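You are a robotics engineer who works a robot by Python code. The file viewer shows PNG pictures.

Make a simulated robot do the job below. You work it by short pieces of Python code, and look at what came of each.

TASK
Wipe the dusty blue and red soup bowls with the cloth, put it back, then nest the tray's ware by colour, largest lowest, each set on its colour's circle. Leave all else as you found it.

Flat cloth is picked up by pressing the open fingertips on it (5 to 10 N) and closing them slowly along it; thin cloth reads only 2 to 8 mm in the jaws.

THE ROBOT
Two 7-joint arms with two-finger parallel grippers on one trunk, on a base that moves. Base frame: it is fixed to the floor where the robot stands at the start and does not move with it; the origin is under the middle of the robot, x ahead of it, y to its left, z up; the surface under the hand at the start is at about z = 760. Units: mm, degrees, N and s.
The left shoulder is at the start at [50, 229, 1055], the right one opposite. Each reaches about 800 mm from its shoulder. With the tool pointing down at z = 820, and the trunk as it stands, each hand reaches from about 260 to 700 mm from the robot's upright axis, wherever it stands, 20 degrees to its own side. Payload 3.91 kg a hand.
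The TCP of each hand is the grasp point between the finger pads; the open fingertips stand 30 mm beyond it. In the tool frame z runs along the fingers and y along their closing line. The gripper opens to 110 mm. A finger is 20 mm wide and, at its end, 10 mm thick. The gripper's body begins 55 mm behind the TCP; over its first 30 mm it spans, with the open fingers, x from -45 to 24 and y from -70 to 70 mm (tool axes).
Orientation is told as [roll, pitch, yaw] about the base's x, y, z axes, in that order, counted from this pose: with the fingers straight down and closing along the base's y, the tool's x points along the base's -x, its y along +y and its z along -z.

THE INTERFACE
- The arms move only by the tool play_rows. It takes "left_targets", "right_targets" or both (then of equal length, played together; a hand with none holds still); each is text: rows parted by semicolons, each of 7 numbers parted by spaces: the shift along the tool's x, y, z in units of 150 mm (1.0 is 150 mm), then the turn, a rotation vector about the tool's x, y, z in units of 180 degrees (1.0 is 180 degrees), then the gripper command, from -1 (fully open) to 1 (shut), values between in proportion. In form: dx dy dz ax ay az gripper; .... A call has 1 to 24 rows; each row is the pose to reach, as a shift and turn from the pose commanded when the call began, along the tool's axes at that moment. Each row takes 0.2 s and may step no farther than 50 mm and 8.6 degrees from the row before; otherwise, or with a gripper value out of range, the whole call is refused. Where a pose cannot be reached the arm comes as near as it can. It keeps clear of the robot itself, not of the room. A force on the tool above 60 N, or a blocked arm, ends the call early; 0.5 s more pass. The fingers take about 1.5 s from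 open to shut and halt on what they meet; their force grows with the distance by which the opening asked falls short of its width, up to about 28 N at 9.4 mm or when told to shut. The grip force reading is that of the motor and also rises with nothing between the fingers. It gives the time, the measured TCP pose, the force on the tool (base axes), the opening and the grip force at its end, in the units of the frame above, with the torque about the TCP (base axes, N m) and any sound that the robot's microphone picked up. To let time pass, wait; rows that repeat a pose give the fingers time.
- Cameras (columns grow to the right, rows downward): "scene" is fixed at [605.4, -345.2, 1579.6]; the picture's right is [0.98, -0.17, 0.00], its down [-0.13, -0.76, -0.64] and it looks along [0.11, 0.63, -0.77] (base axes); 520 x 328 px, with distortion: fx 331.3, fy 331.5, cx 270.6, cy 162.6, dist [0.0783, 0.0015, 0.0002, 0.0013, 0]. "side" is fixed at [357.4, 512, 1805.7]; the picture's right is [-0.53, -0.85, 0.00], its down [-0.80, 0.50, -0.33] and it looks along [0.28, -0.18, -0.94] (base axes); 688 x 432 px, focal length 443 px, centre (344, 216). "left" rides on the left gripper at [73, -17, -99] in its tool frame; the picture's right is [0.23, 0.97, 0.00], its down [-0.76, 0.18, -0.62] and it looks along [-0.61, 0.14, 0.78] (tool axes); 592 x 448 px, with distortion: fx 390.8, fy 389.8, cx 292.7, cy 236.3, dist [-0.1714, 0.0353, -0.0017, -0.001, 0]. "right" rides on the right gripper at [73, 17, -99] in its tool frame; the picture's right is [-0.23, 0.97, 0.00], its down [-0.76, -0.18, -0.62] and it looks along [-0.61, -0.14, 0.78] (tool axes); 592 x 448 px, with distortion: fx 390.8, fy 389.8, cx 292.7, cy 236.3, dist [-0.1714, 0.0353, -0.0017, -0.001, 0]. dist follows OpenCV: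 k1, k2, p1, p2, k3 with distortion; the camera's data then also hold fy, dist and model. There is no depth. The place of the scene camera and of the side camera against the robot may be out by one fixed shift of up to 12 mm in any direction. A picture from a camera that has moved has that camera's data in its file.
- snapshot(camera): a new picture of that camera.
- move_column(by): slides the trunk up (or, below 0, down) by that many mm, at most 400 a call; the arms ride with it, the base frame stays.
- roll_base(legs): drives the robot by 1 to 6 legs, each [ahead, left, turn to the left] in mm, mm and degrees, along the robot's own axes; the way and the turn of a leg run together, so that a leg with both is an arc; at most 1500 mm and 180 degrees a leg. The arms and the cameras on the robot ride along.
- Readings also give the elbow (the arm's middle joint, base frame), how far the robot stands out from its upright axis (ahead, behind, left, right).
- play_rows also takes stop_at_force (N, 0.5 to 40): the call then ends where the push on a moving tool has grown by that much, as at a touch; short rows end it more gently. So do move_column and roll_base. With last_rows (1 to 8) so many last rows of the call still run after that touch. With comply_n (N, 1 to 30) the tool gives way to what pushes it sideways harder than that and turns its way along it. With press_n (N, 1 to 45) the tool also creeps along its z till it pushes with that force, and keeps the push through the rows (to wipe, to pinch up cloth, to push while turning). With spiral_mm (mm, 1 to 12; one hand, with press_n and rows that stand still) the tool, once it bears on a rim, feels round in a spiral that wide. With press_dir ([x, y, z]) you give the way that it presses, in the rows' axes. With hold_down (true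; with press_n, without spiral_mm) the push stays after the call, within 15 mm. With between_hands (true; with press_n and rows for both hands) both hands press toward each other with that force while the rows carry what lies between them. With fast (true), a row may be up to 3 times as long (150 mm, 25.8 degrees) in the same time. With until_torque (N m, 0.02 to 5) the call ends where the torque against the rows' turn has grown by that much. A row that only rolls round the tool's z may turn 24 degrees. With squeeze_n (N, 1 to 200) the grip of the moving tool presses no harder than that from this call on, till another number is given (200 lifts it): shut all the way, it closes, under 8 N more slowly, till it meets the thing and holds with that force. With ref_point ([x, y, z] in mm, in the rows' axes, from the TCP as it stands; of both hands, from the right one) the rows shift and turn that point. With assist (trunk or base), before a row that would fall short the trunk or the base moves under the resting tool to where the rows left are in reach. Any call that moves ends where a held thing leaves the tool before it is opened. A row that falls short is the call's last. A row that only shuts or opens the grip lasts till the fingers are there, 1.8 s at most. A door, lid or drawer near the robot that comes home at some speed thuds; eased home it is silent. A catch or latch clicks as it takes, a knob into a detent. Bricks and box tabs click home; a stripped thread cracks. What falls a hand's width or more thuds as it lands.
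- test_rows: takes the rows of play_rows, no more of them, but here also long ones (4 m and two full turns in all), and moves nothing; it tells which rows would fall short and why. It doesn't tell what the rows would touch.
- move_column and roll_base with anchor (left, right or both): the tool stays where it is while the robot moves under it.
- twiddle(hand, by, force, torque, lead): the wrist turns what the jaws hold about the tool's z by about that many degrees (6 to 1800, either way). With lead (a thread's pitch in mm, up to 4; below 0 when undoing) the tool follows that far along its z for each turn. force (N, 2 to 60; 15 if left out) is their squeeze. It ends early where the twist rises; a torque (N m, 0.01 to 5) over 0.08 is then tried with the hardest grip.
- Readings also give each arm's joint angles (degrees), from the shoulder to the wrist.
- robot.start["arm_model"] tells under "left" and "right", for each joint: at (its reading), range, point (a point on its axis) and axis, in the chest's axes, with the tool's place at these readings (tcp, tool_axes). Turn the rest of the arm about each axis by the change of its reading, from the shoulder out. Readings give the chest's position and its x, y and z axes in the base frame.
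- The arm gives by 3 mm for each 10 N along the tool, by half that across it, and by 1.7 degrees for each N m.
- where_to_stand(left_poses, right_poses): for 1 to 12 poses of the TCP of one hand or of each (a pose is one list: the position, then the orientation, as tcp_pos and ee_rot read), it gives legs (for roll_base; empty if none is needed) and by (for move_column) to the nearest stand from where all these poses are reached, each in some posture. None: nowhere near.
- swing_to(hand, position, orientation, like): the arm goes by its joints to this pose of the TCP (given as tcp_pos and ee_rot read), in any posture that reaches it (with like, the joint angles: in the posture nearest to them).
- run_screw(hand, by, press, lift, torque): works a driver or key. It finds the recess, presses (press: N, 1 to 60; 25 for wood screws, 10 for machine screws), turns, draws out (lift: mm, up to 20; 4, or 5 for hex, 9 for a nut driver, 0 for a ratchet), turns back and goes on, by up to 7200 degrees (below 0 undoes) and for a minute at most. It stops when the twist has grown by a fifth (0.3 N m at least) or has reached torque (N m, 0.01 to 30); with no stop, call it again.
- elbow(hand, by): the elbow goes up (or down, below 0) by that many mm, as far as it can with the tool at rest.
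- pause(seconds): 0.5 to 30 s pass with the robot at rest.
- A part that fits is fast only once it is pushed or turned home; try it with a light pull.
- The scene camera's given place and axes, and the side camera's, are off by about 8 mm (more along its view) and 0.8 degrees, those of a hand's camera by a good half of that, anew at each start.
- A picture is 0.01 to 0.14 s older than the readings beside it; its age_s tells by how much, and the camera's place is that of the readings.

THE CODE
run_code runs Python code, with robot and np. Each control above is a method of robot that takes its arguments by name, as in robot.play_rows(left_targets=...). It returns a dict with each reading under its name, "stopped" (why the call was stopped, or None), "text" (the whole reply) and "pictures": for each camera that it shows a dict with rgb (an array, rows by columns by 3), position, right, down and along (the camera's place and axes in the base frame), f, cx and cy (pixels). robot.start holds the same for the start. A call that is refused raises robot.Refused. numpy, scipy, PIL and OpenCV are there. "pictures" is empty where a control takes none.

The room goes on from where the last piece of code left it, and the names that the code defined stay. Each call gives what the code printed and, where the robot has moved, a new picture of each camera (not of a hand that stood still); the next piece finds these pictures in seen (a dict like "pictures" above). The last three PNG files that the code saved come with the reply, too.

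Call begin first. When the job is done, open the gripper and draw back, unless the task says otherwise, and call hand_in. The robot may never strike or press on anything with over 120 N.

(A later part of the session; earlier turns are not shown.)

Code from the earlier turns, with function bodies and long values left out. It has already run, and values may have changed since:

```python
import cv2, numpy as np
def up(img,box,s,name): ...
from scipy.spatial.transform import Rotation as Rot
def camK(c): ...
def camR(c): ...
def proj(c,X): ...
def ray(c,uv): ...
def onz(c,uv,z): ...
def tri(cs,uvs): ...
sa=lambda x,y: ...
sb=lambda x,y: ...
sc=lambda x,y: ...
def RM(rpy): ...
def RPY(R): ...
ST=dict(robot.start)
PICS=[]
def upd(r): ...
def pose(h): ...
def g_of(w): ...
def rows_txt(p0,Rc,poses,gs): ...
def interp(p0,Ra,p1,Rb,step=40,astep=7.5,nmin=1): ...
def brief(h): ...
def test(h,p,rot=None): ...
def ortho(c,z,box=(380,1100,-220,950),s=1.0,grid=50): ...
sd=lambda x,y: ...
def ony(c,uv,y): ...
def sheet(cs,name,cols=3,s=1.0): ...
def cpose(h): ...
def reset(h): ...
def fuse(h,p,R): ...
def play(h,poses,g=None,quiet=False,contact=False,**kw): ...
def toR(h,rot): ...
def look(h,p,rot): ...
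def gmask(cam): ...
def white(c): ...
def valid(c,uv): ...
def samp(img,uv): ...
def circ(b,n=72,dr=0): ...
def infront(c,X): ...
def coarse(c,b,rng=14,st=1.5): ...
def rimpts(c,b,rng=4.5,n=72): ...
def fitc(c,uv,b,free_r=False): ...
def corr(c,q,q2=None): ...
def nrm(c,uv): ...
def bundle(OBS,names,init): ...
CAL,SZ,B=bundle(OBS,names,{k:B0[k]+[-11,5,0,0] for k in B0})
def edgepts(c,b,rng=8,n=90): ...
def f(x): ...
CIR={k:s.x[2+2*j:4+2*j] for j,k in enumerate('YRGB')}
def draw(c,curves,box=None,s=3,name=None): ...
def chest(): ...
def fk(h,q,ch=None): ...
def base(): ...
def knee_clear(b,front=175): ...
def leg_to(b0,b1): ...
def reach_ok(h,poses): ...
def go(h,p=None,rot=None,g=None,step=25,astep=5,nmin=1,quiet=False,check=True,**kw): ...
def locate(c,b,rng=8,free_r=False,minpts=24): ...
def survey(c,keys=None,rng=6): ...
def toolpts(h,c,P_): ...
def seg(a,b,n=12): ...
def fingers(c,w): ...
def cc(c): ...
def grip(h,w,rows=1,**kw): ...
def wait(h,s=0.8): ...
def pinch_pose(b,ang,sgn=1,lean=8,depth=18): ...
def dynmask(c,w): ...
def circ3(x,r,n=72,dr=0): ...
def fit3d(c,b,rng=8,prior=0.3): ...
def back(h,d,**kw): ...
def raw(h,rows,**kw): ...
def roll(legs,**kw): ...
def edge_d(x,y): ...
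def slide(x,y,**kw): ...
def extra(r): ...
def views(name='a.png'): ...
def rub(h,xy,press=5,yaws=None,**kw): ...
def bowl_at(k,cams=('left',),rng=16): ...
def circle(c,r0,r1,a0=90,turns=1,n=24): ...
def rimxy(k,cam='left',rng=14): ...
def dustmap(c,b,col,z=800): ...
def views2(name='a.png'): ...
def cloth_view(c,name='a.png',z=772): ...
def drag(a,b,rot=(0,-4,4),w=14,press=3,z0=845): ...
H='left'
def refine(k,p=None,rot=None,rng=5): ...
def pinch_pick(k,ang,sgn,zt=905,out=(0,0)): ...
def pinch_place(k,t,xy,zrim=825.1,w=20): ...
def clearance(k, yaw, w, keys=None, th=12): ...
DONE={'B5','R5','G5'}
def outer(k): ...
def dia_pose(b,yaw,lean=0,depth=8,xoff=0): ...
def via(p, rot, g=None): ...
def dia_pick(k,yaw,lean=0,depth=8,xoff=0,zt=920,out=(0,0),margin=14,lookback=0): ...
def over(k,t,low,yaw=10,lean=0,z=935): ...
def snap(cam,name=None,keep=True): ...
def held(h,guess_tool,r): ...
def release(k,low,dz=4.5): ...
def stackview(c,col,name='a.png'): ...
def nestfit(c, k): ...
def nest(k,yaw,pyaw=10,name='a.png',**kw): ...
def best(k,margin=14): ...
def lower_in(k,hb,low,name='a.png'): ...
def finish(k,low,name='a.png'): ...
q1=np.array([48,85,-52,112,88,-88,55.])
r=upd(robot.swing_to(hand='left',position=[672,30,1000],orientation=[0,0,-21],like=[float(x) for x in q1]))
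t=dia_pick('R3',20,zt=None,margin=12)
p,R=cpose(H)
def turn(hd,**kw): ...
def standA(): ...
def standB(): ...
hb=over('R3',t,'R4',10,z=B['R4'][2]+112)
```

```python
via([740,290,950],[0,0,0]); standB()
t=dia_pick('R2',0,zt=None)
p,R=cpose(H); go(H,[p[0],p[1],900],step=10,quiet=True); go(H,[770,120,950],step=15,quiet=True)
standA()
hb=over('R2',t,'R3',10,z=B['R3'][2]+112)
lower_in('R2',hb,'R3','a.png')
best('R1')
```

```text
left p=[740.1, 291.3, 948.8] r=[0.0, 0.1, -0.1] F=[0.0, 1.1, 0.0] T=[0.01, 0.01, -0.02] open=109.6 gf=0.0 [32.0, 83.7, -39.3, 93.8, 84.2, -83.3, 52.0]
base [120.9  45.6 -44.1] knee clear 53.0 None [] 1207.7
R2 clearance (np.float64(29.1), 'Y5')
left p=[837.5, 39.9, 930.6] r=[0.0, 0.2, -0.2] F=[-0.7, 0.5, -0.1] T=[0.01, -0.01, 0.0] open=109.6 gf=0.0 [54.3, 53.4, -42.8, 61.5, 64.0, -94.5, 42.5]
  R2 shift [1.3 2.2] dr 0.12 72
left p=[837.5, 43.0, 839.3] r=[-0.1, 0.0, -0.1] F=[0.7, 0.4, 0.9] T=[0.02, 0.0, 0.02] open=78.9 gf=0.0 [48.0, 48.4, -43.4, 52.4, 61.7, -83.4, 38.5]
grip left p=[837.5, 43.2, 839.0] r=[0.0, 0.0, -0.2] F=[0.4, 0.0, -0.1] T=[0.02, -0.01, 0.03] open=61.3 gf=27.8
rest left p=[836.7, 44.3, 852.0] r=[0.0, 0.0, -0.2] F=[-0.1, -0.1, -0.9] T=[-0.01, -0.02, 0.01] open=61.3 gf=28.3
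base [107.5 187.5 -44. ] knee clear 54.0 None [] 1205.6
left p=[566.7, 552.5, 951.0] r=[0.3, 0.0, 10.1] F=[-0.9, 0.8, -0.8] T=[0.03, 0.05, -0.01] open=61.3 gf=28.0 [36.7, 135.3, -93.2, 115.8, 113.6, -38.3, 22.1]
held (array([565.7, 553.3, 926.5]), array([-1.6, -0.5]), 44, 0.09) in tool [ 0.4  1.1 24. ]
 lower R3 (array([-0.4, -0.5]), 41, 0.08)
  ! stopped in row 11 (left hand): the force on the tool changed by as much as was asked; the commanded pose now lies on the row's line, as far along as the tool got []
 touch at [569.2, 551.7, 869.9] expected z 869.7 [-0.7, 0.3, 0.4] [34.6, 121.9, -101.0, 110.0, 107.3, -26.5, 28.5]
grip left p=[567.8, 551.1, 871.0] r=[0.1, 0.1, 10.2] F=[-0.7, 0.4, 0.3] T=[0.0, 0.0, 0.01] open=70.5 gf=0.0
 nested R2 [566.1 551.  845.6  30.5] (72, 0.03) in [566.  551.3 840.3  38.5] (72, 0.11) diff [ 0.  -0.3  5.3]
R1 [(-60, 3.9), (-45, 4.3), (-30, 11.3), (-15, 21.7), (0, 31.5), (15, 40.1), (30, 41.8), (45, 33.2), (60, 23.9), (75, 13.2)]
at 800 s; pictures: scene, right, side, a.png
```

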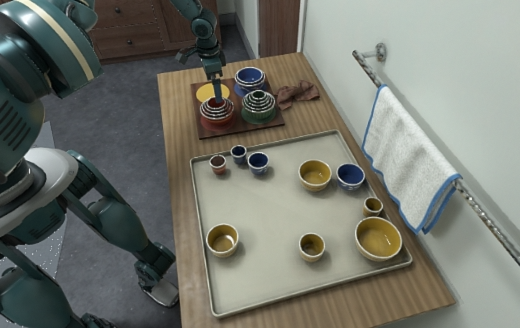

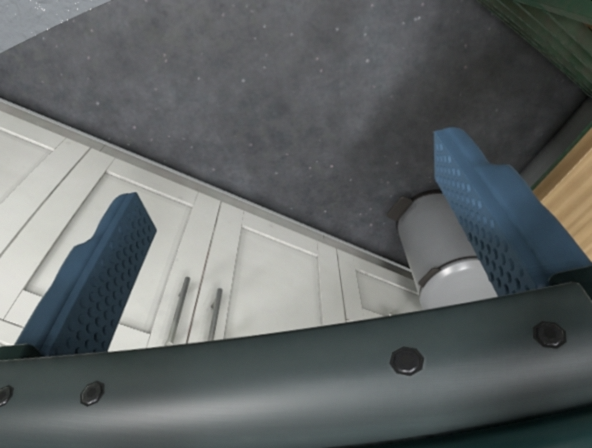

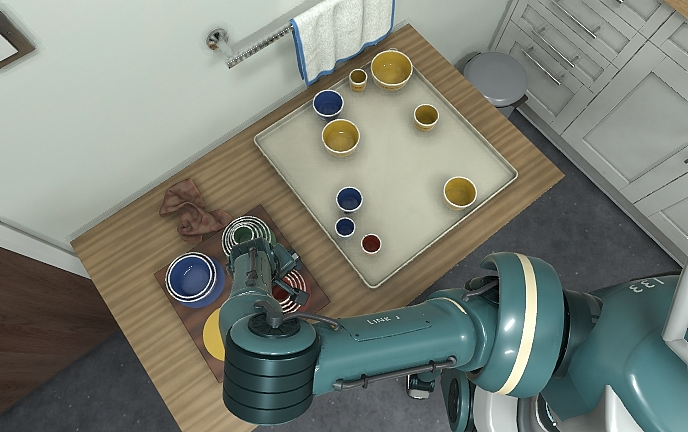

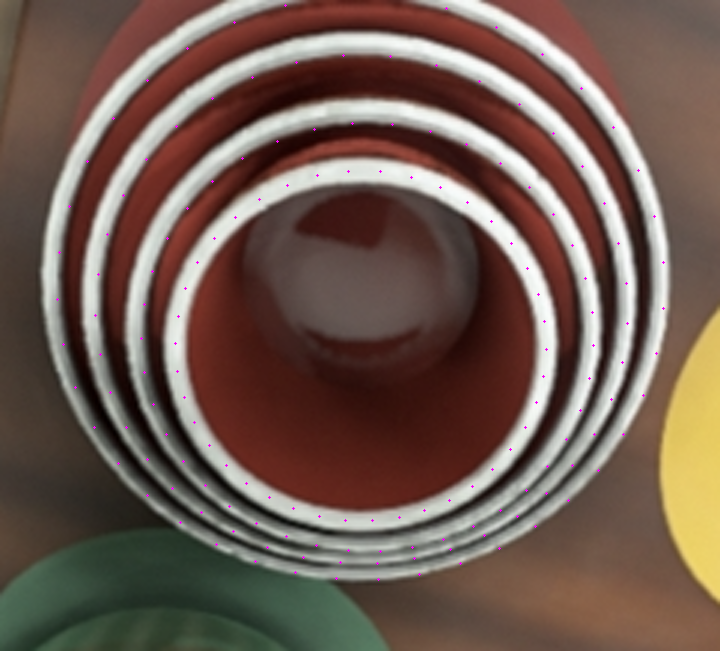

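```python
B['R2'][:2]=[567,551.5]
go(H,[600,520,960],quiet=True); slide(48,190)
nest('R1',15,10,'a.png')
```

```text
base [ 48.7 189.5 -44. ] knee clear 113.0 None [] 1205.8
R1 clearance (np.float64(40.1), 'B1')
left p=[553.5, 321.4, 928.8] r=[-0.2, -0.1, 14.7] F=[0.7, 0.2, -0.3] T=[-0.02, 0.02, -0.02] open=110.0 gf=0.1 [18.5, 107.7, -49.4, 124.1, 87.9, -55.9, 83.2]
  R1 shift [0.7 0.2] dr -0.02 72
left p=[553.4, 318.9, 838.7] r=[-0.2, 0.0, 14.7] F=[0.0, -0.3, 0.6] T=[0.03, -0.02, -0.03] open=62.9 gf=0.1 [12.7, 94.6, -53.2, 116.2, 74.1, -51.9, 87.8]
grip left p=[553.2, 318.9, 838.7] r=[-0.2, 0.0, 14.9] F=[0.1, 0.1, 0.5] T=[0.01, -0.01, -0.02] open=45.6 gf=27.7
rest left p=[551.6, 320.5, 851.2] r=[-0.2, 0.0, 14.9] F=[1.1, -0.1, 0.1] T=[0.03, 0.01, -0.01] open=45.6 gf=28.0
left p=[566.4, 552.1, 957.2] r=[0.3, -0.2, 10.3] F=[-0.5, -0.3, -0.5] T=[-0.05, 0.0, -0.01] open=45.6 gf=28.2 [34.8, 128.7, -85.1, 105.7, 117.8, -45.0, 21.3]
held (array([566.8, 551.5, 935.6]), array([-3.7,  1.5]), 37, 0.06) in tool [-0.7  1.  23.5]
 lower R2 (array([-0.2, -1. ]), 47, 0.16)
  ! stopped in row 10 (left hand): the force on the tool changed by as much as was asked; the commanded pose now lies on the row's line, as far along as the tool got []
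 touch at [565.9, 549.0, 876.1] expected z 876.3 [0.7, 0.6, 0.4] [33.0, 117.3, -92.7, 101.1, 113.6, -34.0, 25.0]
grip left p=[565.9, 549.1, 876.0] r=[0.4, -0.1, 9.8] F=[-0.1, -0.1, -0.2] T=[0.0, -0.01, 0.02] open=54.3 gf=0.1
 nested R1 [566.  550.3 852.4  22.6] (72, 0.03) in [567.2 550.3 847.6  30.5] (72, 0.07) diff [-1.2  0.1  4.8]
at 830 s; pictures: scene, right, left, side, a.png
```

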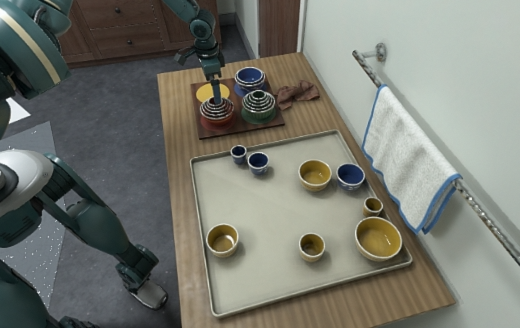

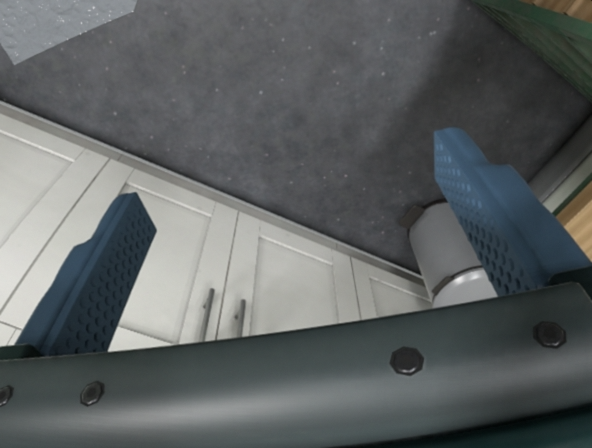

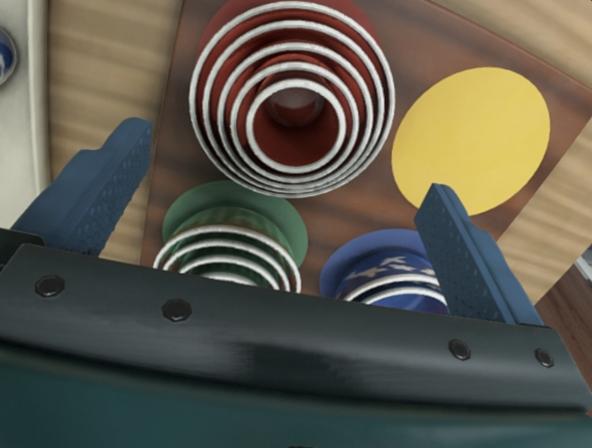

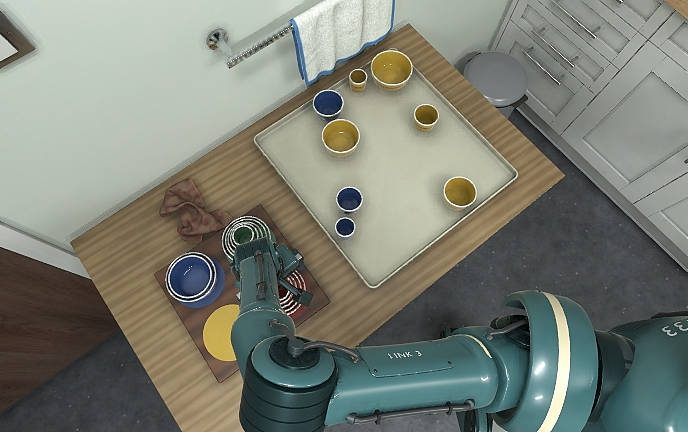

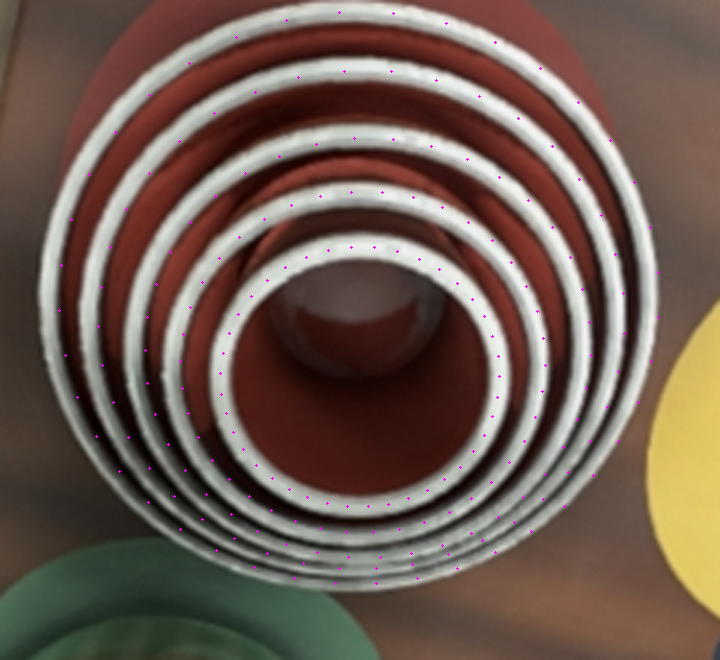

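```python
via([680,300,960],[0,0,0]); slide(100,110); standB()
xy=refine('Y5',[865,15,925],[0,-10,10]); c=PICS[-1]; survey(c,['Y1','B3','Y2']); up(c['rgb'],(130,40,460,300),3.5,'a.png')
B['Y5'][:2]=(B['Y5'][:2]+xy)/2; print(B['Y5'])
p,R=pinch_pose(B['Y5'],160,1,lean=11.7); print(p,RPY(R),test(H,p,R))
go(H,[830,30,925],[0,0,50],g=g_of(28),quiet=True)
go(H,p-R[:,2]*60,R); go(H,p-R[:,2]*30,R,step=12,quiet=True)
r=go(H,p,step=4,stop_at_force=3)
```

```text
left p=[679.7, 299.6, 959.9] r=[-0.2, 0.0, 0.3] F=[-0.7, -0.2, 1.0] T=[-0.02, -0.04, -0.02] open=109.8 gf=0.1 [28.7, 86.2, -35.8, 95.6, 86.0, -83.1, 52.1]
base [101.1 108.7 -44. ] knee clear 67.0 None [] 1206.1
base [120.8  45.1 -44. ] knee clear 54.0 None [] 1206.8
left p=[864.7, 13.7, 925.2] r=[-0.1, -9.9, 9.9] F=[0.0, 0.2, 0.0] T=[0.0, 0.02, 0.02] open=109.8 gf=0.1
  Y5 shift [-0.1  2. ] dr -0.01 62
  Y1 [0.  1.7] dr -0.02 72 0.21
[930.5760294    5.92677961 815.9         54.38553107]
[877.46556226  25.25740878 829.25067373] [-1.17000000e+01  1.27222187e-14  7.00000000e+01] every row is in reach
left p=[864.1, 30.2, 888.0] r=[-11.6, 0.1, 69.9] F=[-0.5, -0.8, -0.2] T=[0.03, 0.01, -0.01] open=28.3 gf=0.1 [45.0, 48.4, -31.1, 60.7, 51.1, -82.5, 110.2]
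left p=[878.7, 25.9, 830.0] r=[-11.6, 0.0, 69.8] F=[-0.1, 0.1, 0.0] T=[0.0, -0.02, -0.02] open=28.3 gf=0.0 [46.3, 42.2, -32.3, 46.6, 48.6, -73.7, 104.2]
at 845 s; pictures: scene, right, left, side, a.png
```

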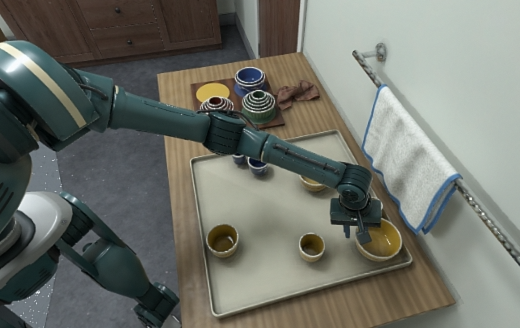

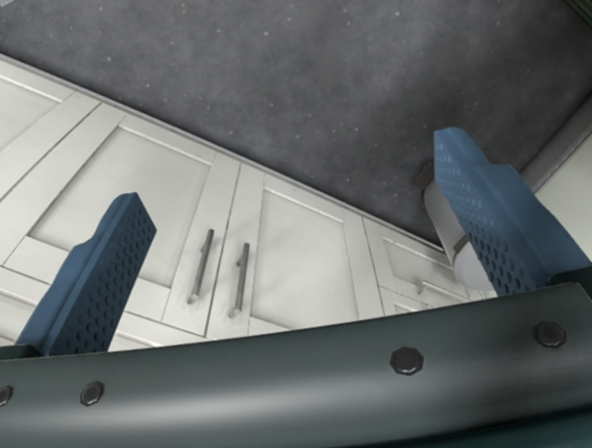

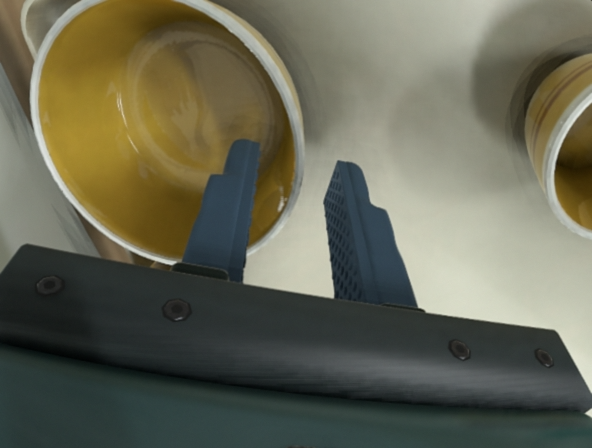

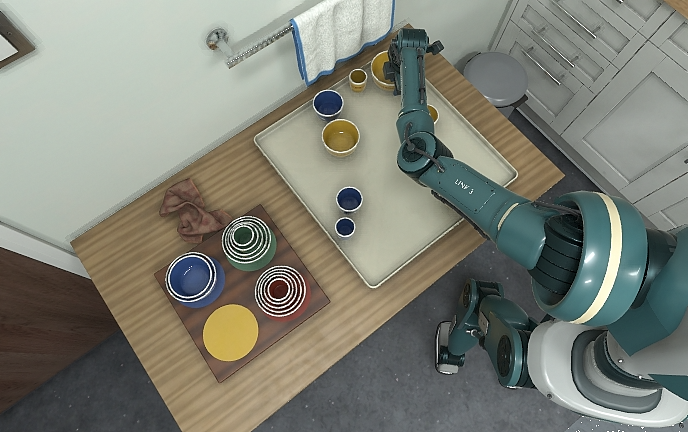

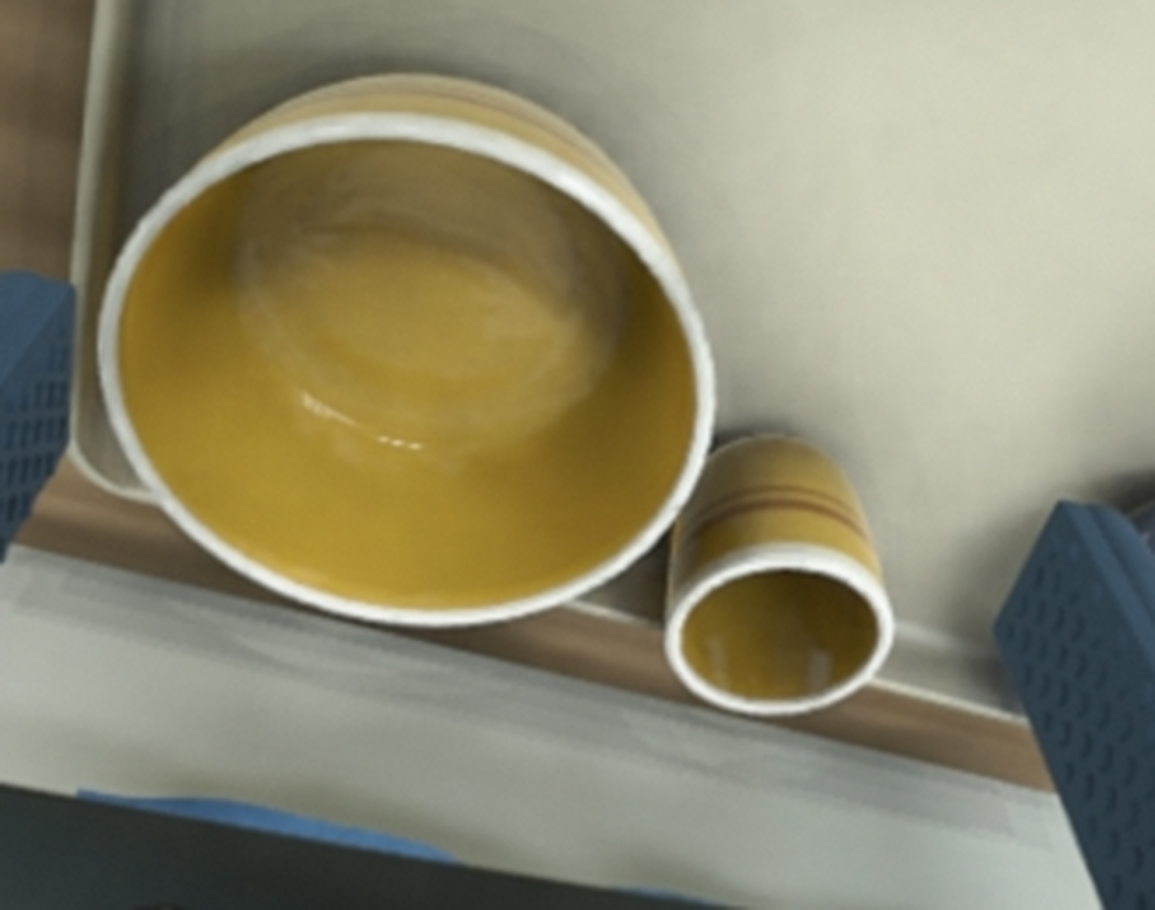

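```python
grip(H,0); assert 1<ST[H+'_opening']<6
t=R.T@(B['Y5'][:3]-p)
go(H,p+[0,0,15],step=4,quiet=True); wait(H)
go(H,p+[-50,0,22],step=6,quiet=True); go(H,[p[0]-60,p[1],950],step=12,quiet=True)
R2_=Rot.from_euler('z',-55,degrees=True).as_matrix()@R
go(H,[740,150,950],R2_); standA()
q=CIR['Y']-(R2_@t)[:2]; print(test(H,[*q,950],R2_),test(H,[*q,835],R2_))
via([*q,950],R2_); hb=held(H,t,54.4)
```

```text
grip left p=[878.8, 25.7, 830.2] r=[-11.6, 0.0, 70.2] F=[-0.3, -0.5, -0.4] T=[-0.01, 0.0, -0.03] open=2.7 gf=28.0
rest left p=[877.6, 25.2, 844.4] r=[-11.7, -0.1, 70.2] F=[-0.1, -0.1, -2.6] T=[0.04, 0.08, 0.0] open=2.7 gf=27.9
left p=[740.9, 151.1, 950.2] r=[-11.6, 0.1, 15.2] F=[0.0, 1.0, -2.5] T=[0.08, 0.05, 0.04] open=2.7 gf=27.8 [4.0, 100.7, -26.9, 100.6, 103.0, -55.4, 62.4]
base [109.9 189.6 -44.1] knee clear 51.0 None [] 1207.5
every row is in reach every row is in reach
left p=[541.8, 749.4, 953.6] r=[-11.6, 0.1, 15.3] F=[0.6, 0.1, -1.9] T=[0.09, 0.02, -0.02] open=2.7 gf=28.1 [62.6, 133.9, -117.1, 69.5, 142.5, -62.1, -28.5]
held (array([554.8, 697. , 938.7]), array([-0. ,  0.1]), 31, 0.04) in tool [  1.2 -50.7  24.7]
at 862 s; pictures: scene, right, left, side
```

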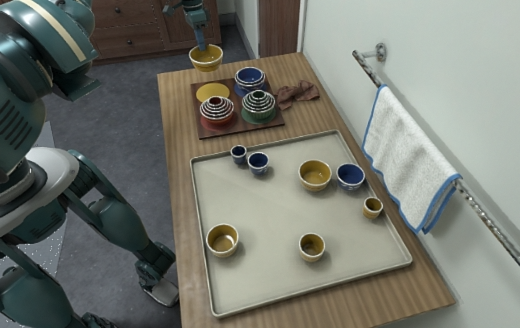

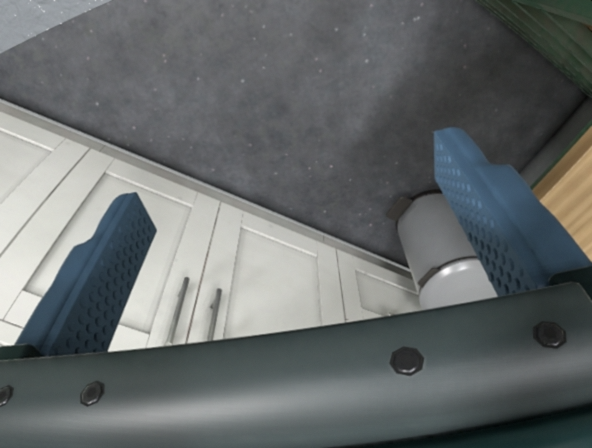

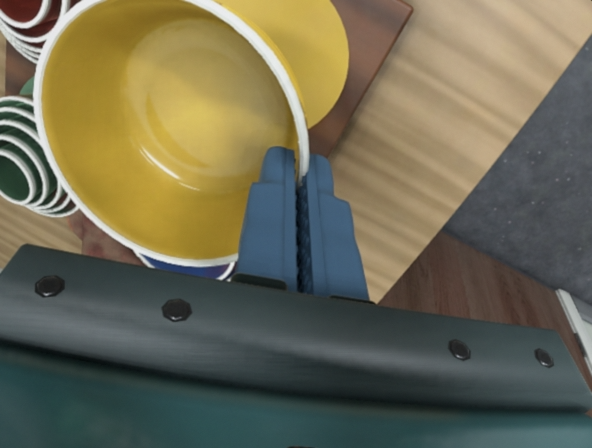

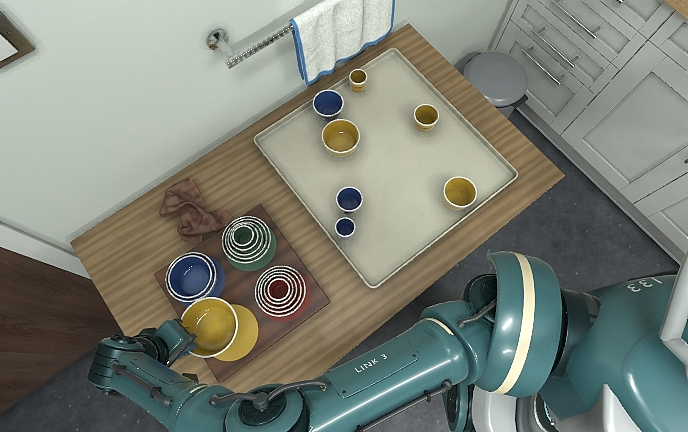

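```python
pinch_place('Y5',hb[0],CIR['Y'],w=24); DONE.add('Y5'); B['Y5'][2]=825.5
go(H,[555,700,945],[0,0,10],g=-1,quiet=True)
B['Y5'][:2]=refine('Y5',[555,697,935],[0,0,10]); print(ST['left_joint angles'])
best('Y4')
def via(p,rot,g=None):
    p0,R0_=cpose(H); p=np.asarray(p,float)
    if p0[2]<940 and p0[1]>450: go(H,[p0[0],p0[1],945],quiet=True)
    elif p0[2]<915: go(H,[p0[0],p0[1],920],quiet=True)
    p0,_=cpose(H)
    if (p0[1]-330)*(p[1]-330)<0:
        tt=(330-p0[1])/(p[1]-p0[1]); m=p0+(p-p0)*tt; m[0]=max(m[0],660); m[2]=max(m[2],950)
        Rb=toR(H,rot); rv=Rot.from_matrix(R0_.T@Rb).as_rotvec()
        go(H,m,R0_@Rot.from_rotvec(rv*tt).as_matrix(),g=g,quiet=True)
    return go(H,p,rot,g=g)
t=dia_pick('Y4',-20,zt=955); hb=over('Y4',t,'Y5',10,z=958)
lower_in('Y4',hb,'Y5','a.png')
```

```text
! stopped in row 12 (left hand): the force on the tool changed by as much as was asked; the commanded pose now lies on the row's line, as far along as the tool got []
left p=[546.2, 745.6, 839.8] r=[-11.5, 0.1, 14.6] F=[-0.2, 0.2, -2.1] T=[0.08, 0.05, 0.02] open=2.7 gf=27.6 [87.5, 128.9, -133.9, 60.1, 131.5, -57.4, -27.9]
rest left p=[546.3, 745.6, 839.8] r=[-11.5, 0.1, 14.6] F=[-0.9, -0.2, -1.1] T=[0.1, 0.01, -0.03] open=2.7 gf=28.2
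grip left p=[547.0, 746.8, 838.9] r=[-11.5, 0.1, 14.6] F=[-0.1, -0.1, -0.2] T=[0.01, -0.01, 0.02] open=24.5 gf=0.0
left p=[553.5, 697.8, 935.0] r=[-0.2, -0.2, 10.1] F=[0.6, 0.4, 0.2] T=[-0.01, 0.0, 0.01] open=110.0 gf=0.0
  Y5 shift [-1.7 -0.1] dr -0.27 60
[55.9, 135.6, -110.6, 90.0, 122.4, -48.7, -8.7]
Y4 [(-60, 20.0), (-45, 36.3), (-30, 50.9), (-15, 65.2), (0, 54.1), (15, 39.5), (30, 23.7), (45, 7.3), (60, -4.3), (75, -5.6)]
Y4 clearance (np.float64(60.5), 'B3')
left p=[829.7, 230.7, 929.0] r=[-0.1, 0.2, -19.7] F=[0.8, -0.2, -0.3] T=[-0.02, 0.02, -0.02] open=110.0 gf=0.1 [53.9, 60.7, -47.5, 63.5, 70.7, -91.2, 20.5]
  Y4 shift [0.7 0.5] dr 0.06 67
left p=[830.4, 231.2, 840.3] r=[-0.1, -0.1, -19.7] F=[-1.0, 0.1, -0.3] T=[-0.04, 0.0, 0.01] open=110.0 gf=0.1 [47.5, 54.9, -48.2, 54.2, 68.7, -80.5, 16.7]
grip left p=[830.5, 231.2, 840.5] r=[-0.2, -0.1, -19.7] F=[0.4, 0.6, -1.5] T=[-0.02, 0.0, 0.02] open=94.9 gf=28.1
rest left p=[831.1, 229.7, 851.8] r=[-0.2, -0.1, -19.7] F=[-0.2, 0.2, -0.3] T=[-0.01, -0.02, 0.02] open=94.9 gf=28.0
left p=[555.7, 695.8, 959.3] r=[0.0, -0.1, 9.9] F=[-0.7, 0.0, -1.9] T=[-0.01, 0.02, 0.01] open=94.9 gf=27.5 [53.4, 137.9, -107.0, 91.7, 123.1, -50.9, -8.6]
held (array([554.1, 695.7, 936.1]), array([-0.1,  0.1]), 48, 0.05) in tool [ 0.5  0.9 24.3]
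 lower Y5 (array([2.9, 0.4]), 20, 0.25)
  ! stopped in row 11 (left hand): the force on the tool changed by as much as was asked; the commanded pose now lies on the row's line, as far along as the tool got []
 touch at [557.9, 692.9, 857.1] expected z 856.6 [-0.2, -0.6, 0.0] [64.0, 126.4, -124.0, 84.7, 121.4, -39.8, -7.9]
grip left p=[557.8, 691.7, 857.2] r=[0.1, -0.1, 9.8] F=[0.3, -1.2, -0.3] T=[0.0, 0.0, -0.01] open=103.9 gf=0.0
 nested Y4 [556.9 693.5 830.7  46.5] (72, 0.04) in [557.9 692.8 825.6  54.4] (61, 0.06) diff [-1.1  0.7  5.1]
at 907 s; pictures: scene, left, side, a.png
```

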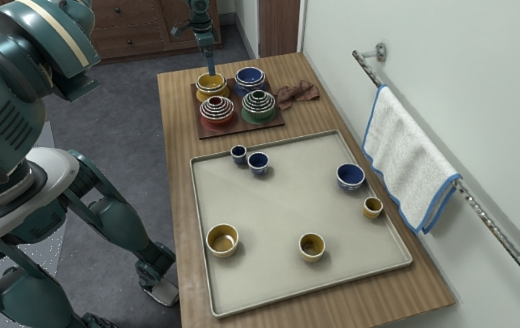

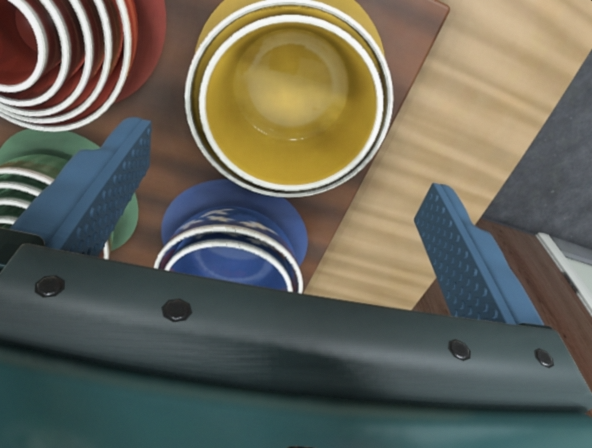

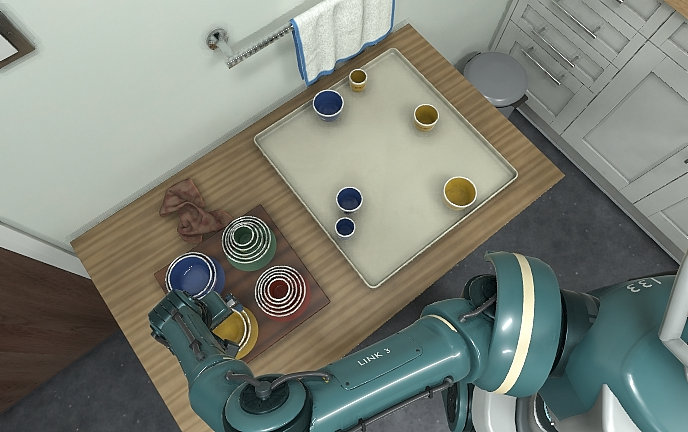

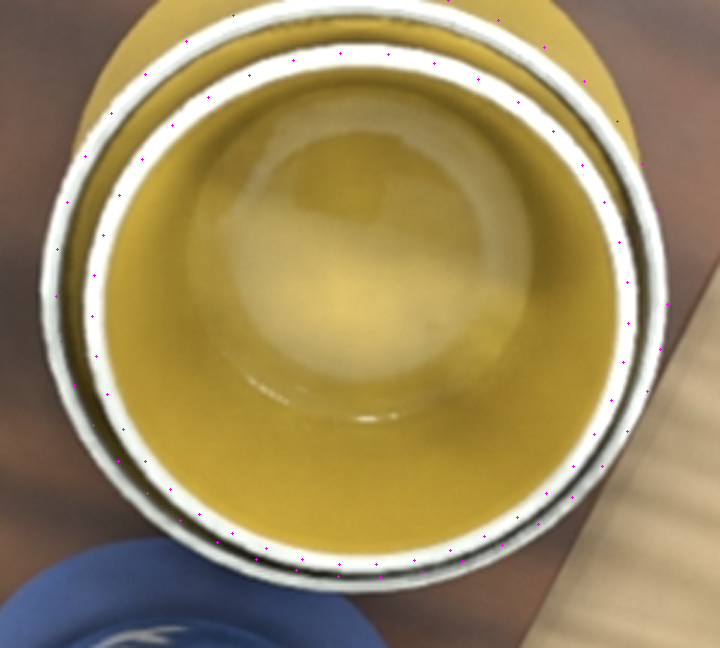

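```python
B['Y5'][:2]=[557.5,693.2]; B['Y4'][:2]=[556.8,693.7]
def nest(k,yaw,pyaw=10,name='a.png',**kw):
    low=k[0]+str(int(k[1])+1); assert low in DONE
    t=dia_pick(k,yaw,zt=None,**kw); hb=over(k,t,low,pyaw,z=max(955,B[low][2]+112))
    return lower_in(k,hb,low,name)
nest('Y3',-20,10,'a.png')
nest('Y2',-10,10,'b.png')
```

```text
Y3 clearance (np.float64(174.9), 'B2')
left p=[548.0, 67.9, 930.8] r=[0.0, -0.1, -20.0] F=[-0.4, -0.5, 0.0] T=[-0.01, 0.02, 0.0] open=110.3 gf=0.0 [45.1, 47.2, -51.4, 115.3, 64.4, -103.8, 78.8]
  Y3 shift [1.6 1.7] dr -0.08 72
left p=[547.5, 68.0, 840.2] r=[-0.1, -0.1, -20.0] F=[0.1, -1.3, 0.3] T=[0.01, 0.0, 0.02] open=94.9 gf=0.0 [37.0, 45.7, -56.1, 107.9, 54.9, -92.1, 74.6]
grip left p=[547.4, 68.0, 840.2] r=[-0.1, -0.1, -20.0] F=[1.1, 0.6, -0.7] T=[-0.01, -0.04, 0.03] open=77.4 gf=27.9
rest left p=[548.1, 68.2, 852.6] r=[-0.1, 0.0, -20.0] F=[0.5, 0.1, -0.6] T=[-0.02, 0.0, 0.01] open=77.4 gf=28.5
left p=[555.2, 693.2, 955.2] r=[0.2, -0.2, 10.1] F=[-0.9, 0.1, -1.2] T=[-0.04, 0.0, 0.02] open=77.4 gf=27.8 [54.9, 137.5, -107.1, 91.9, 120.9, -51.1, -6.6]
held (array([556.4, 692.9, 932. ]), array([-0.7, -0. ]), 48, 0.06) in tool [-0.8  1.  23.9]
 lower Y4 (array([-0.9, -1.3]), 31, 0.15)
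  ! stopped in row 9 (left hand): the force on the tool changed by as much as was asked; the commanded pose now lies on the row's line, as far along as the tool got []
 touch at [555.6, 692.2, 863.0] expected z 863.2 [1.5, 1.1, 0.4] [64.6, 127.9, -122.8, 85.6, 119.4, -41.3, -6.7]
grip left p=[555.6, 693.0, 862.8] r=[-0.2, 0.0, 10.1] F=[-0.1, 0.5, 0.6] T=[0.02, -0.01, 0.01] open=86.9 gf=0.1
 nested Y3 [554.8 694.  839.1  38.5] (72, 0.03) in [555.  693.9 833.9  46.5] (72, 0.07) diff [-0.3  0.1  5.2]
Y2 clearance (np.float64(151.5), 'Y1')
left p=[763.0, 11.9, 927.6] r=[0.3, 0.1, -9.9] F=[-0.7, 0.7, 0.5] T=[-0.05, 0.01, -0.01] open=109.6 gf=0.0 [64.5, 32.3, -52.6, 54.9, 59.2, -95.3, 48.1]
  Y2 shift [1.  1.9] dr -0.06 72
left p=[763.8, 12.9, 837.9] r=[0.2, 0.0, -9.9] F=[-0.2, 0.0, 0.2] T=[-0.01, 0.0, 0.02] open=78.7 gf=0.0 [59.6, 28.0, -55.5, 44.0, 58.1, -83.2, 43.9]
grip left p=[763.7, 12.9, 837.9] r=[0.2, 0.0, -9.9] F=[-0.3, -0.8, 1.3] T=[0.02, 0.01, 0.02] open=62.6 gf=27.6
rest left p=[764.9, 11.7, 851.2] r=[0.2, -0.1, -9.9] F=[-0.1, -0.2, -0.7] T=[-0.02, 0.02, -0.03] open=62.6 gf=27.7
left p=[554.8, 695.2, 956.1] r=[0.2, -0.1, 9.9] F=[0.2, -0.3, 0.1] T=[0.03, 0.05, 0.01] open=62.6 gf=27.7 [54.9, 137.2, -107.6, 91.4, 121.3, -50.9, -7.4]
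held (array([556.6, 694.7, 934.2]), array([-0.7, -0.4]), 42, 0.07) in tool [-1.   0.6 21.6]
 lower Y3 (array([ 0.9, -0.6]), 43, 0.11)
  ! stopped in row 11 (left hand): the force on the tool changed by as much as was asked; the commanded pose now lies on the row's line, as far along as the tool got []
 touch at [555.4, 692.6, 868.9] expected z 869.8 [0.4, -0.4, 0.8] [63.5, 128.1, -122.0, 86.0, 119.5, -41.2, -6.6]
grip left p=[556.6, 692.9, 868.8] r=[0.3, -0.1, 9.9] F=[-0.7, -1.0, 0.1] T=[0.01, -0.01, 0.03] open=71.8 gf=0.0
 nested Y2 [555.9 694.1 846.   30.5] (72, 0.04) in [555.1 693.8 840.7  38.5] (71, 0.06) diff [0.7 0.3 5.4]
at 974 s; pictures: scene, side, a.png, b.png
```

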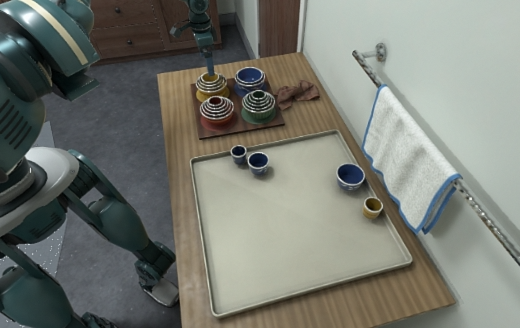

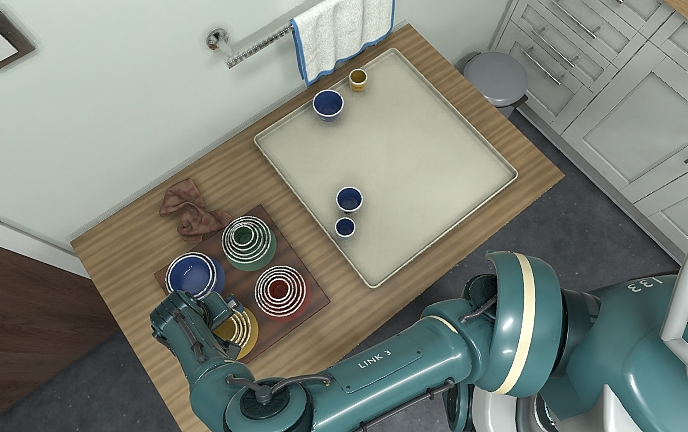

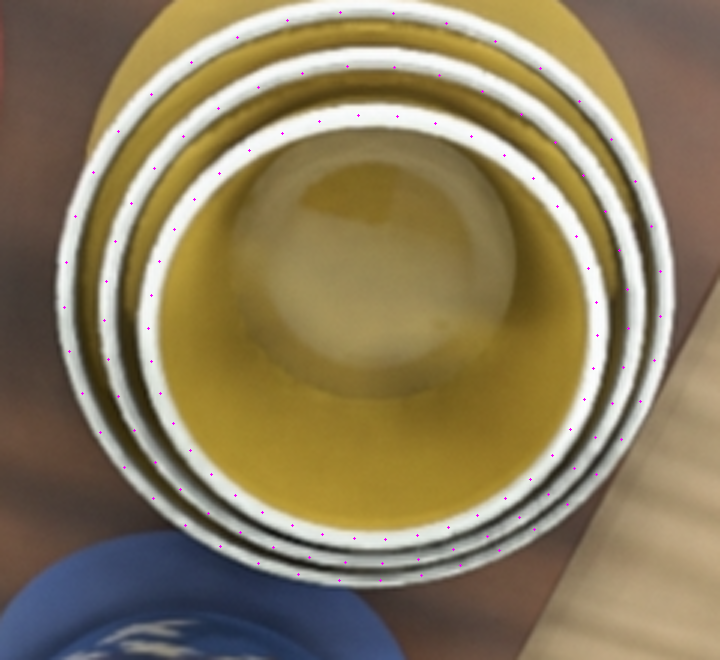

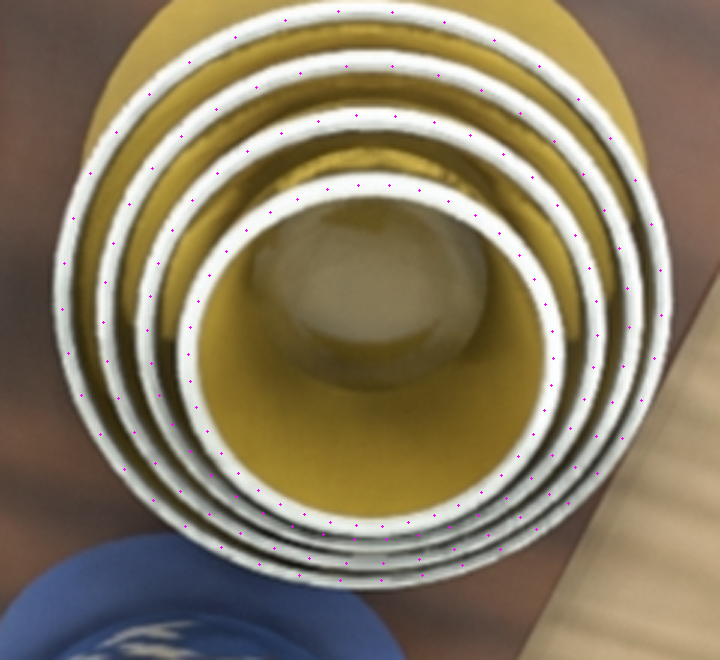

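```python
via([760,300,955],[0,0,5]); standB()
print(ST['left_elbow'])
r=upd(robot.elbow(hand='left',by=float(1150-ST['left_elbow'][2]))); reset(H); print(r['stopped'],extra(r),ST['left_elbow'],ST['left_joint angles'])
B['B3'][:2]=[928,207]
p,R=dia_pose(B['B3'],5,lean=22,depth=12); print(p,test(H,p,R))
go(H,[850,205,930],[0,-8,5],step=15,astep=3)
go(H,p-R[:,2]*70,R,step=12,astep=2.5,g=g_of(96)); upd(robot.pause(seconds=0.5))
xy=refine('B3'); print(xy)
```

```text
left p=[758.7, 300.6, 955.8] r=[0.1, 0.4, 5.1] F=[-0.6, -0.3, -0.4] T=[-0.02, 0.01, 0.05] open=109.7 gf=0.1 [39.8, 83.5, -45.8, 89.7, 85.3, -84.3, 53.5]
base [123.8  46.9 -44.1] knee clear 50.0 None [] 1207.5
[559.9, 370.7, 1180.6]
None [] [555.2, 365.3, 1148.9] [19.5, 78.6, -19.8, 89.7, 79.6, -90.2, 52.8]
[921.28274016 206.41231591 834.18930938] every row is in reach
left p=[849.8, 205.8, 930.3] r=[0.0, -8.1, 4.8] F=[-0.4, -0.3, -0.2] T=[-0.02, 0.0, -0.01] open=109.7 gf=0.0 [23.9, 74.0, -21.4, 73.1, 70.0, -82.6, 38.7]
left p=[894.6, 204.0, 899.9] r=[-0.2, -22.2, 4.9] F=[0.1, 0.4, -0.3] T=[0.02, -0.04, 0.02] open=95.9 gf=0.1 [22.5, 70.1, -23.0, 70.0, 58.1, -67.3, 41.0]
  B3 shift [0.4 1. ] dr 0.29 72
[928.38929207 207.97064564]
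at 986 s; pictures: scene, right, left, side
```

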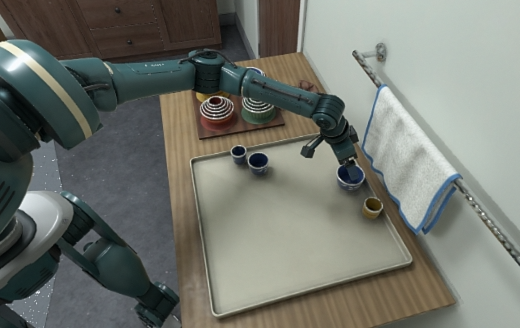

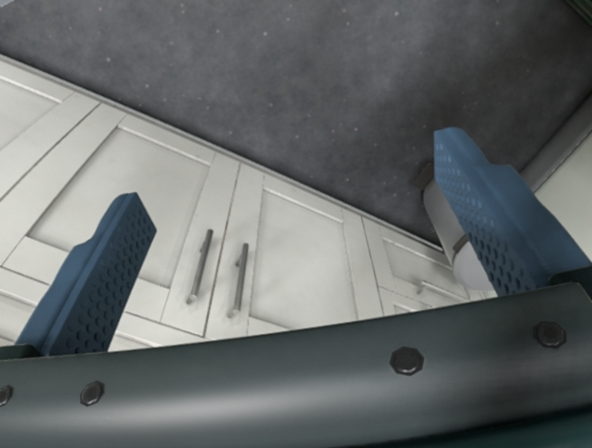

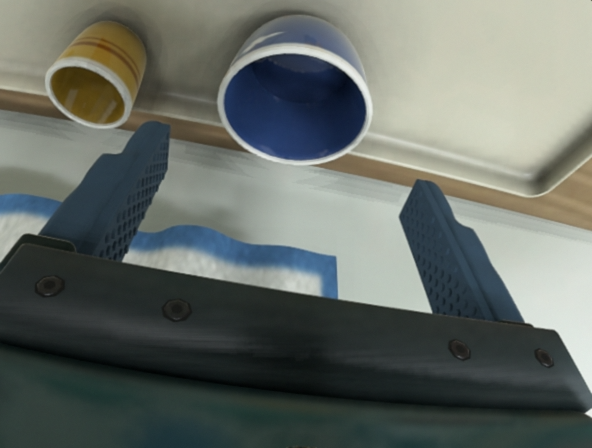

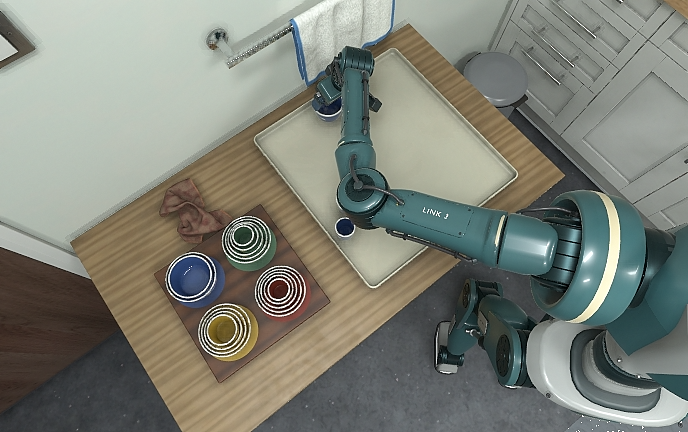

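```python
def relocate(k,yaw,lean,to,depth=12):
    p,R=dia_pose(B[k],yaw,lean,depth)
    go(H,p-R[:,2]*28,R,step=10,quiet=True)
    r=go(H,p,step=3,stop_at_force=2.5); assert not r['stopped']
    grip(H,0); assert abs(ST[H+'_opening']-outer(k)+1.5)<4.5
    t=R.T@(B[k][:3]-p)
    go(H,p+[-2,0,10],step=3,quiet=True); wait(H)
    d=np.array([to[0]-B[k][0],to[1]-B[k][1],0])
    go(H,p+d+[0,0,12],step=8); hb=held(H,t,B[k][3]); assert hb is None or np.abs(hb[1][1]).max()<6
    r=go(H,p+d-[0,0,5],step=1,stop_at_force=2.5); assert r['stopped']
    grip(H,min(110,outer(k)+14)); back(H,30,step=6,quiet=True)
    B[k][:2]=to; q,_=cpose(H); go(H,[q[0],q[1],925],step=12)
B['B3'][:2]=[928.2,207.5]
relocate('B3',5,22,(825,215))
```

```text
left p=[921.6, 206.0, 834.5] r=[-0.3, -22.3, 4.8] F=[0.7, 1.0, -0.6] T=[0.01, 0.0, -0.04] open=95.9 gf=0.1 [30.6, 59.0, -26.0, 50.7, 53.0, -60.2, 30.9]
grip left p=[921.6, 205.9, 834.6] r=[-0.3, -22.3, 4.8] F=[0.1, -0.5, 0.3] T=[0.01, -0.03, -0.02] open=78.7 gf=27.7
rest left p=[920.7, 207.5, 844.9] r=[-0.3, -22.3, 4.8] F=[-0.2, -0.1, -0.8] T=[0.04, 0.02, -0.02] open=78.7 gf=27.5
left p=[819.2, 214.0, 847.0] r=[-0.3, -22.3, 4.8] F=[-0.1, -0.4, -0.4] T=[-0.01, 0.03, 0.0] open=78.7 gf=27.5 [-4.3, 80.5, -19.6, 87.3, 59.9, -52.9, 60.3]
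held (array([824.7, 215.3, 829.2]), array([-0.7,  0.1]), 34, 0.08) in tool [ 1.6  0.7 17.9]
  ! stopped in row 16 (left hand): the force on the tool changed by as much as was asked; the commanded pose now lies on the row's line, as far along as the tool got []
left p=[819.0, 214.9, 833.5] r=[-0.3, -22.3, 4.8] F=[0.7, -0.5, 0.5] T=[0.01, -0.01, -0.03] open=78.7 gf=28.6 [-3.7, 78.3, -20.2, 86.0, 58.1, -52.6, 59.9]
grip left p=[819.3, 214.6, 834.3] r=[-0.3, -22.3, 4.8] F=[-0.3, -0.6, 0.5] T=[0.01, -0.01, -0.02] open=94.6 gf=0.1
left p=[806.9, 212.3, 927.8] r=[-0.3, -22.3, 4.8] F=[-0.1, -0.1, 0.0] T=[0.0, 0.0, -0.03] open=94.6 gf=0.1 [-7.4, 102.7, -24.9, 97.7, 75.4, -45.1, 67.3]
at 1004 s; pictures: scene, left, side
```

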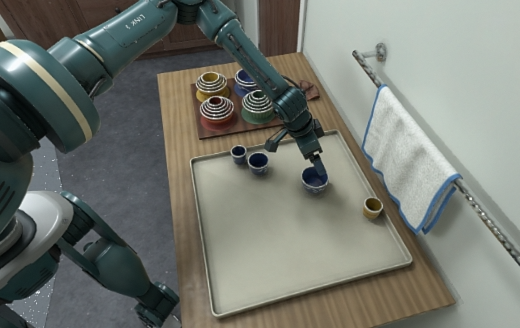

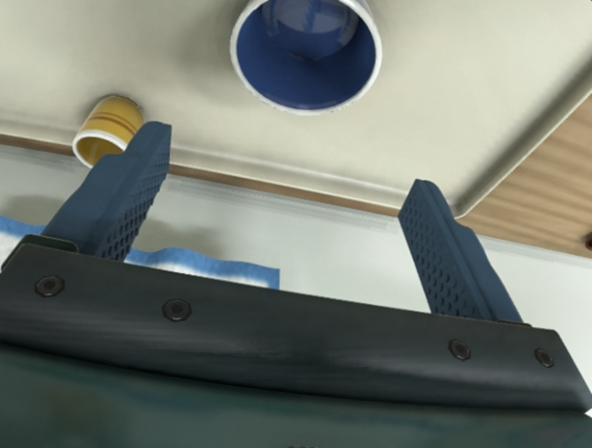

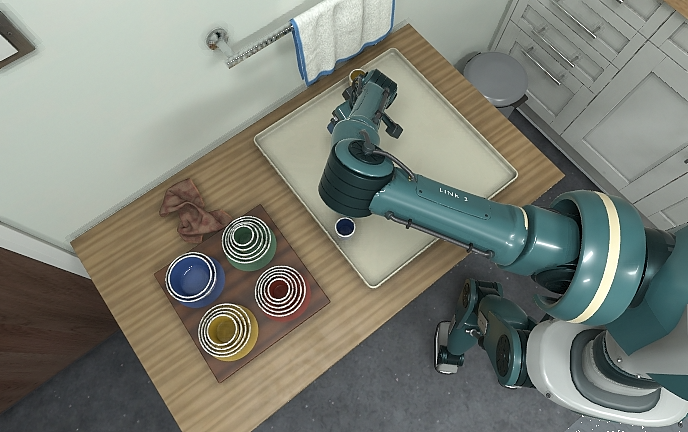

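```python
B['Y1'][:2]=[954.3,97.5]
p,R=dia_pose(B['Y1'],5,lean=33,depth=12); print(p,test(H,p,R))
go(H,[870,110,915],[0,-26,5],step=12,astep=2.5,g=g_of(64))
go(H,p-R[:,2]*70,R,step=12,astep=2.5); upd(robot.pause(seconds=0.5))
xy=refine('Y1'); print(xy)
```

```text
[944.53380266  96.64556845 832.59607022] every row is in reach
left p=[870.8, 109.9, 911.7] r=[0.2, -25.8, 5.1] F=[0.4, -0.3, 0.2] T=[0.04, -0.01, -0.01] open=63.6 gf=0.1 [27.3, 60.1, -21.1, 80.4, 42.1, -78.4, 52.4]
left p=[906.8, 93.4, 890.5] r=[0.5, -33.1, 5.1] F=[0.1, 0.0, -0.2] T=[-0.02, 0.03, -0.03] open=63.6 gf=0.0 [31.8, 54.1, -24.8, 71.5, 32.1, -70.1, 52.1]
  Y1 shift [1.5 0.8] dr 0.41 72
[955.82121765  98.30730023]
at 1008 s; pictures: scene, left, side
```

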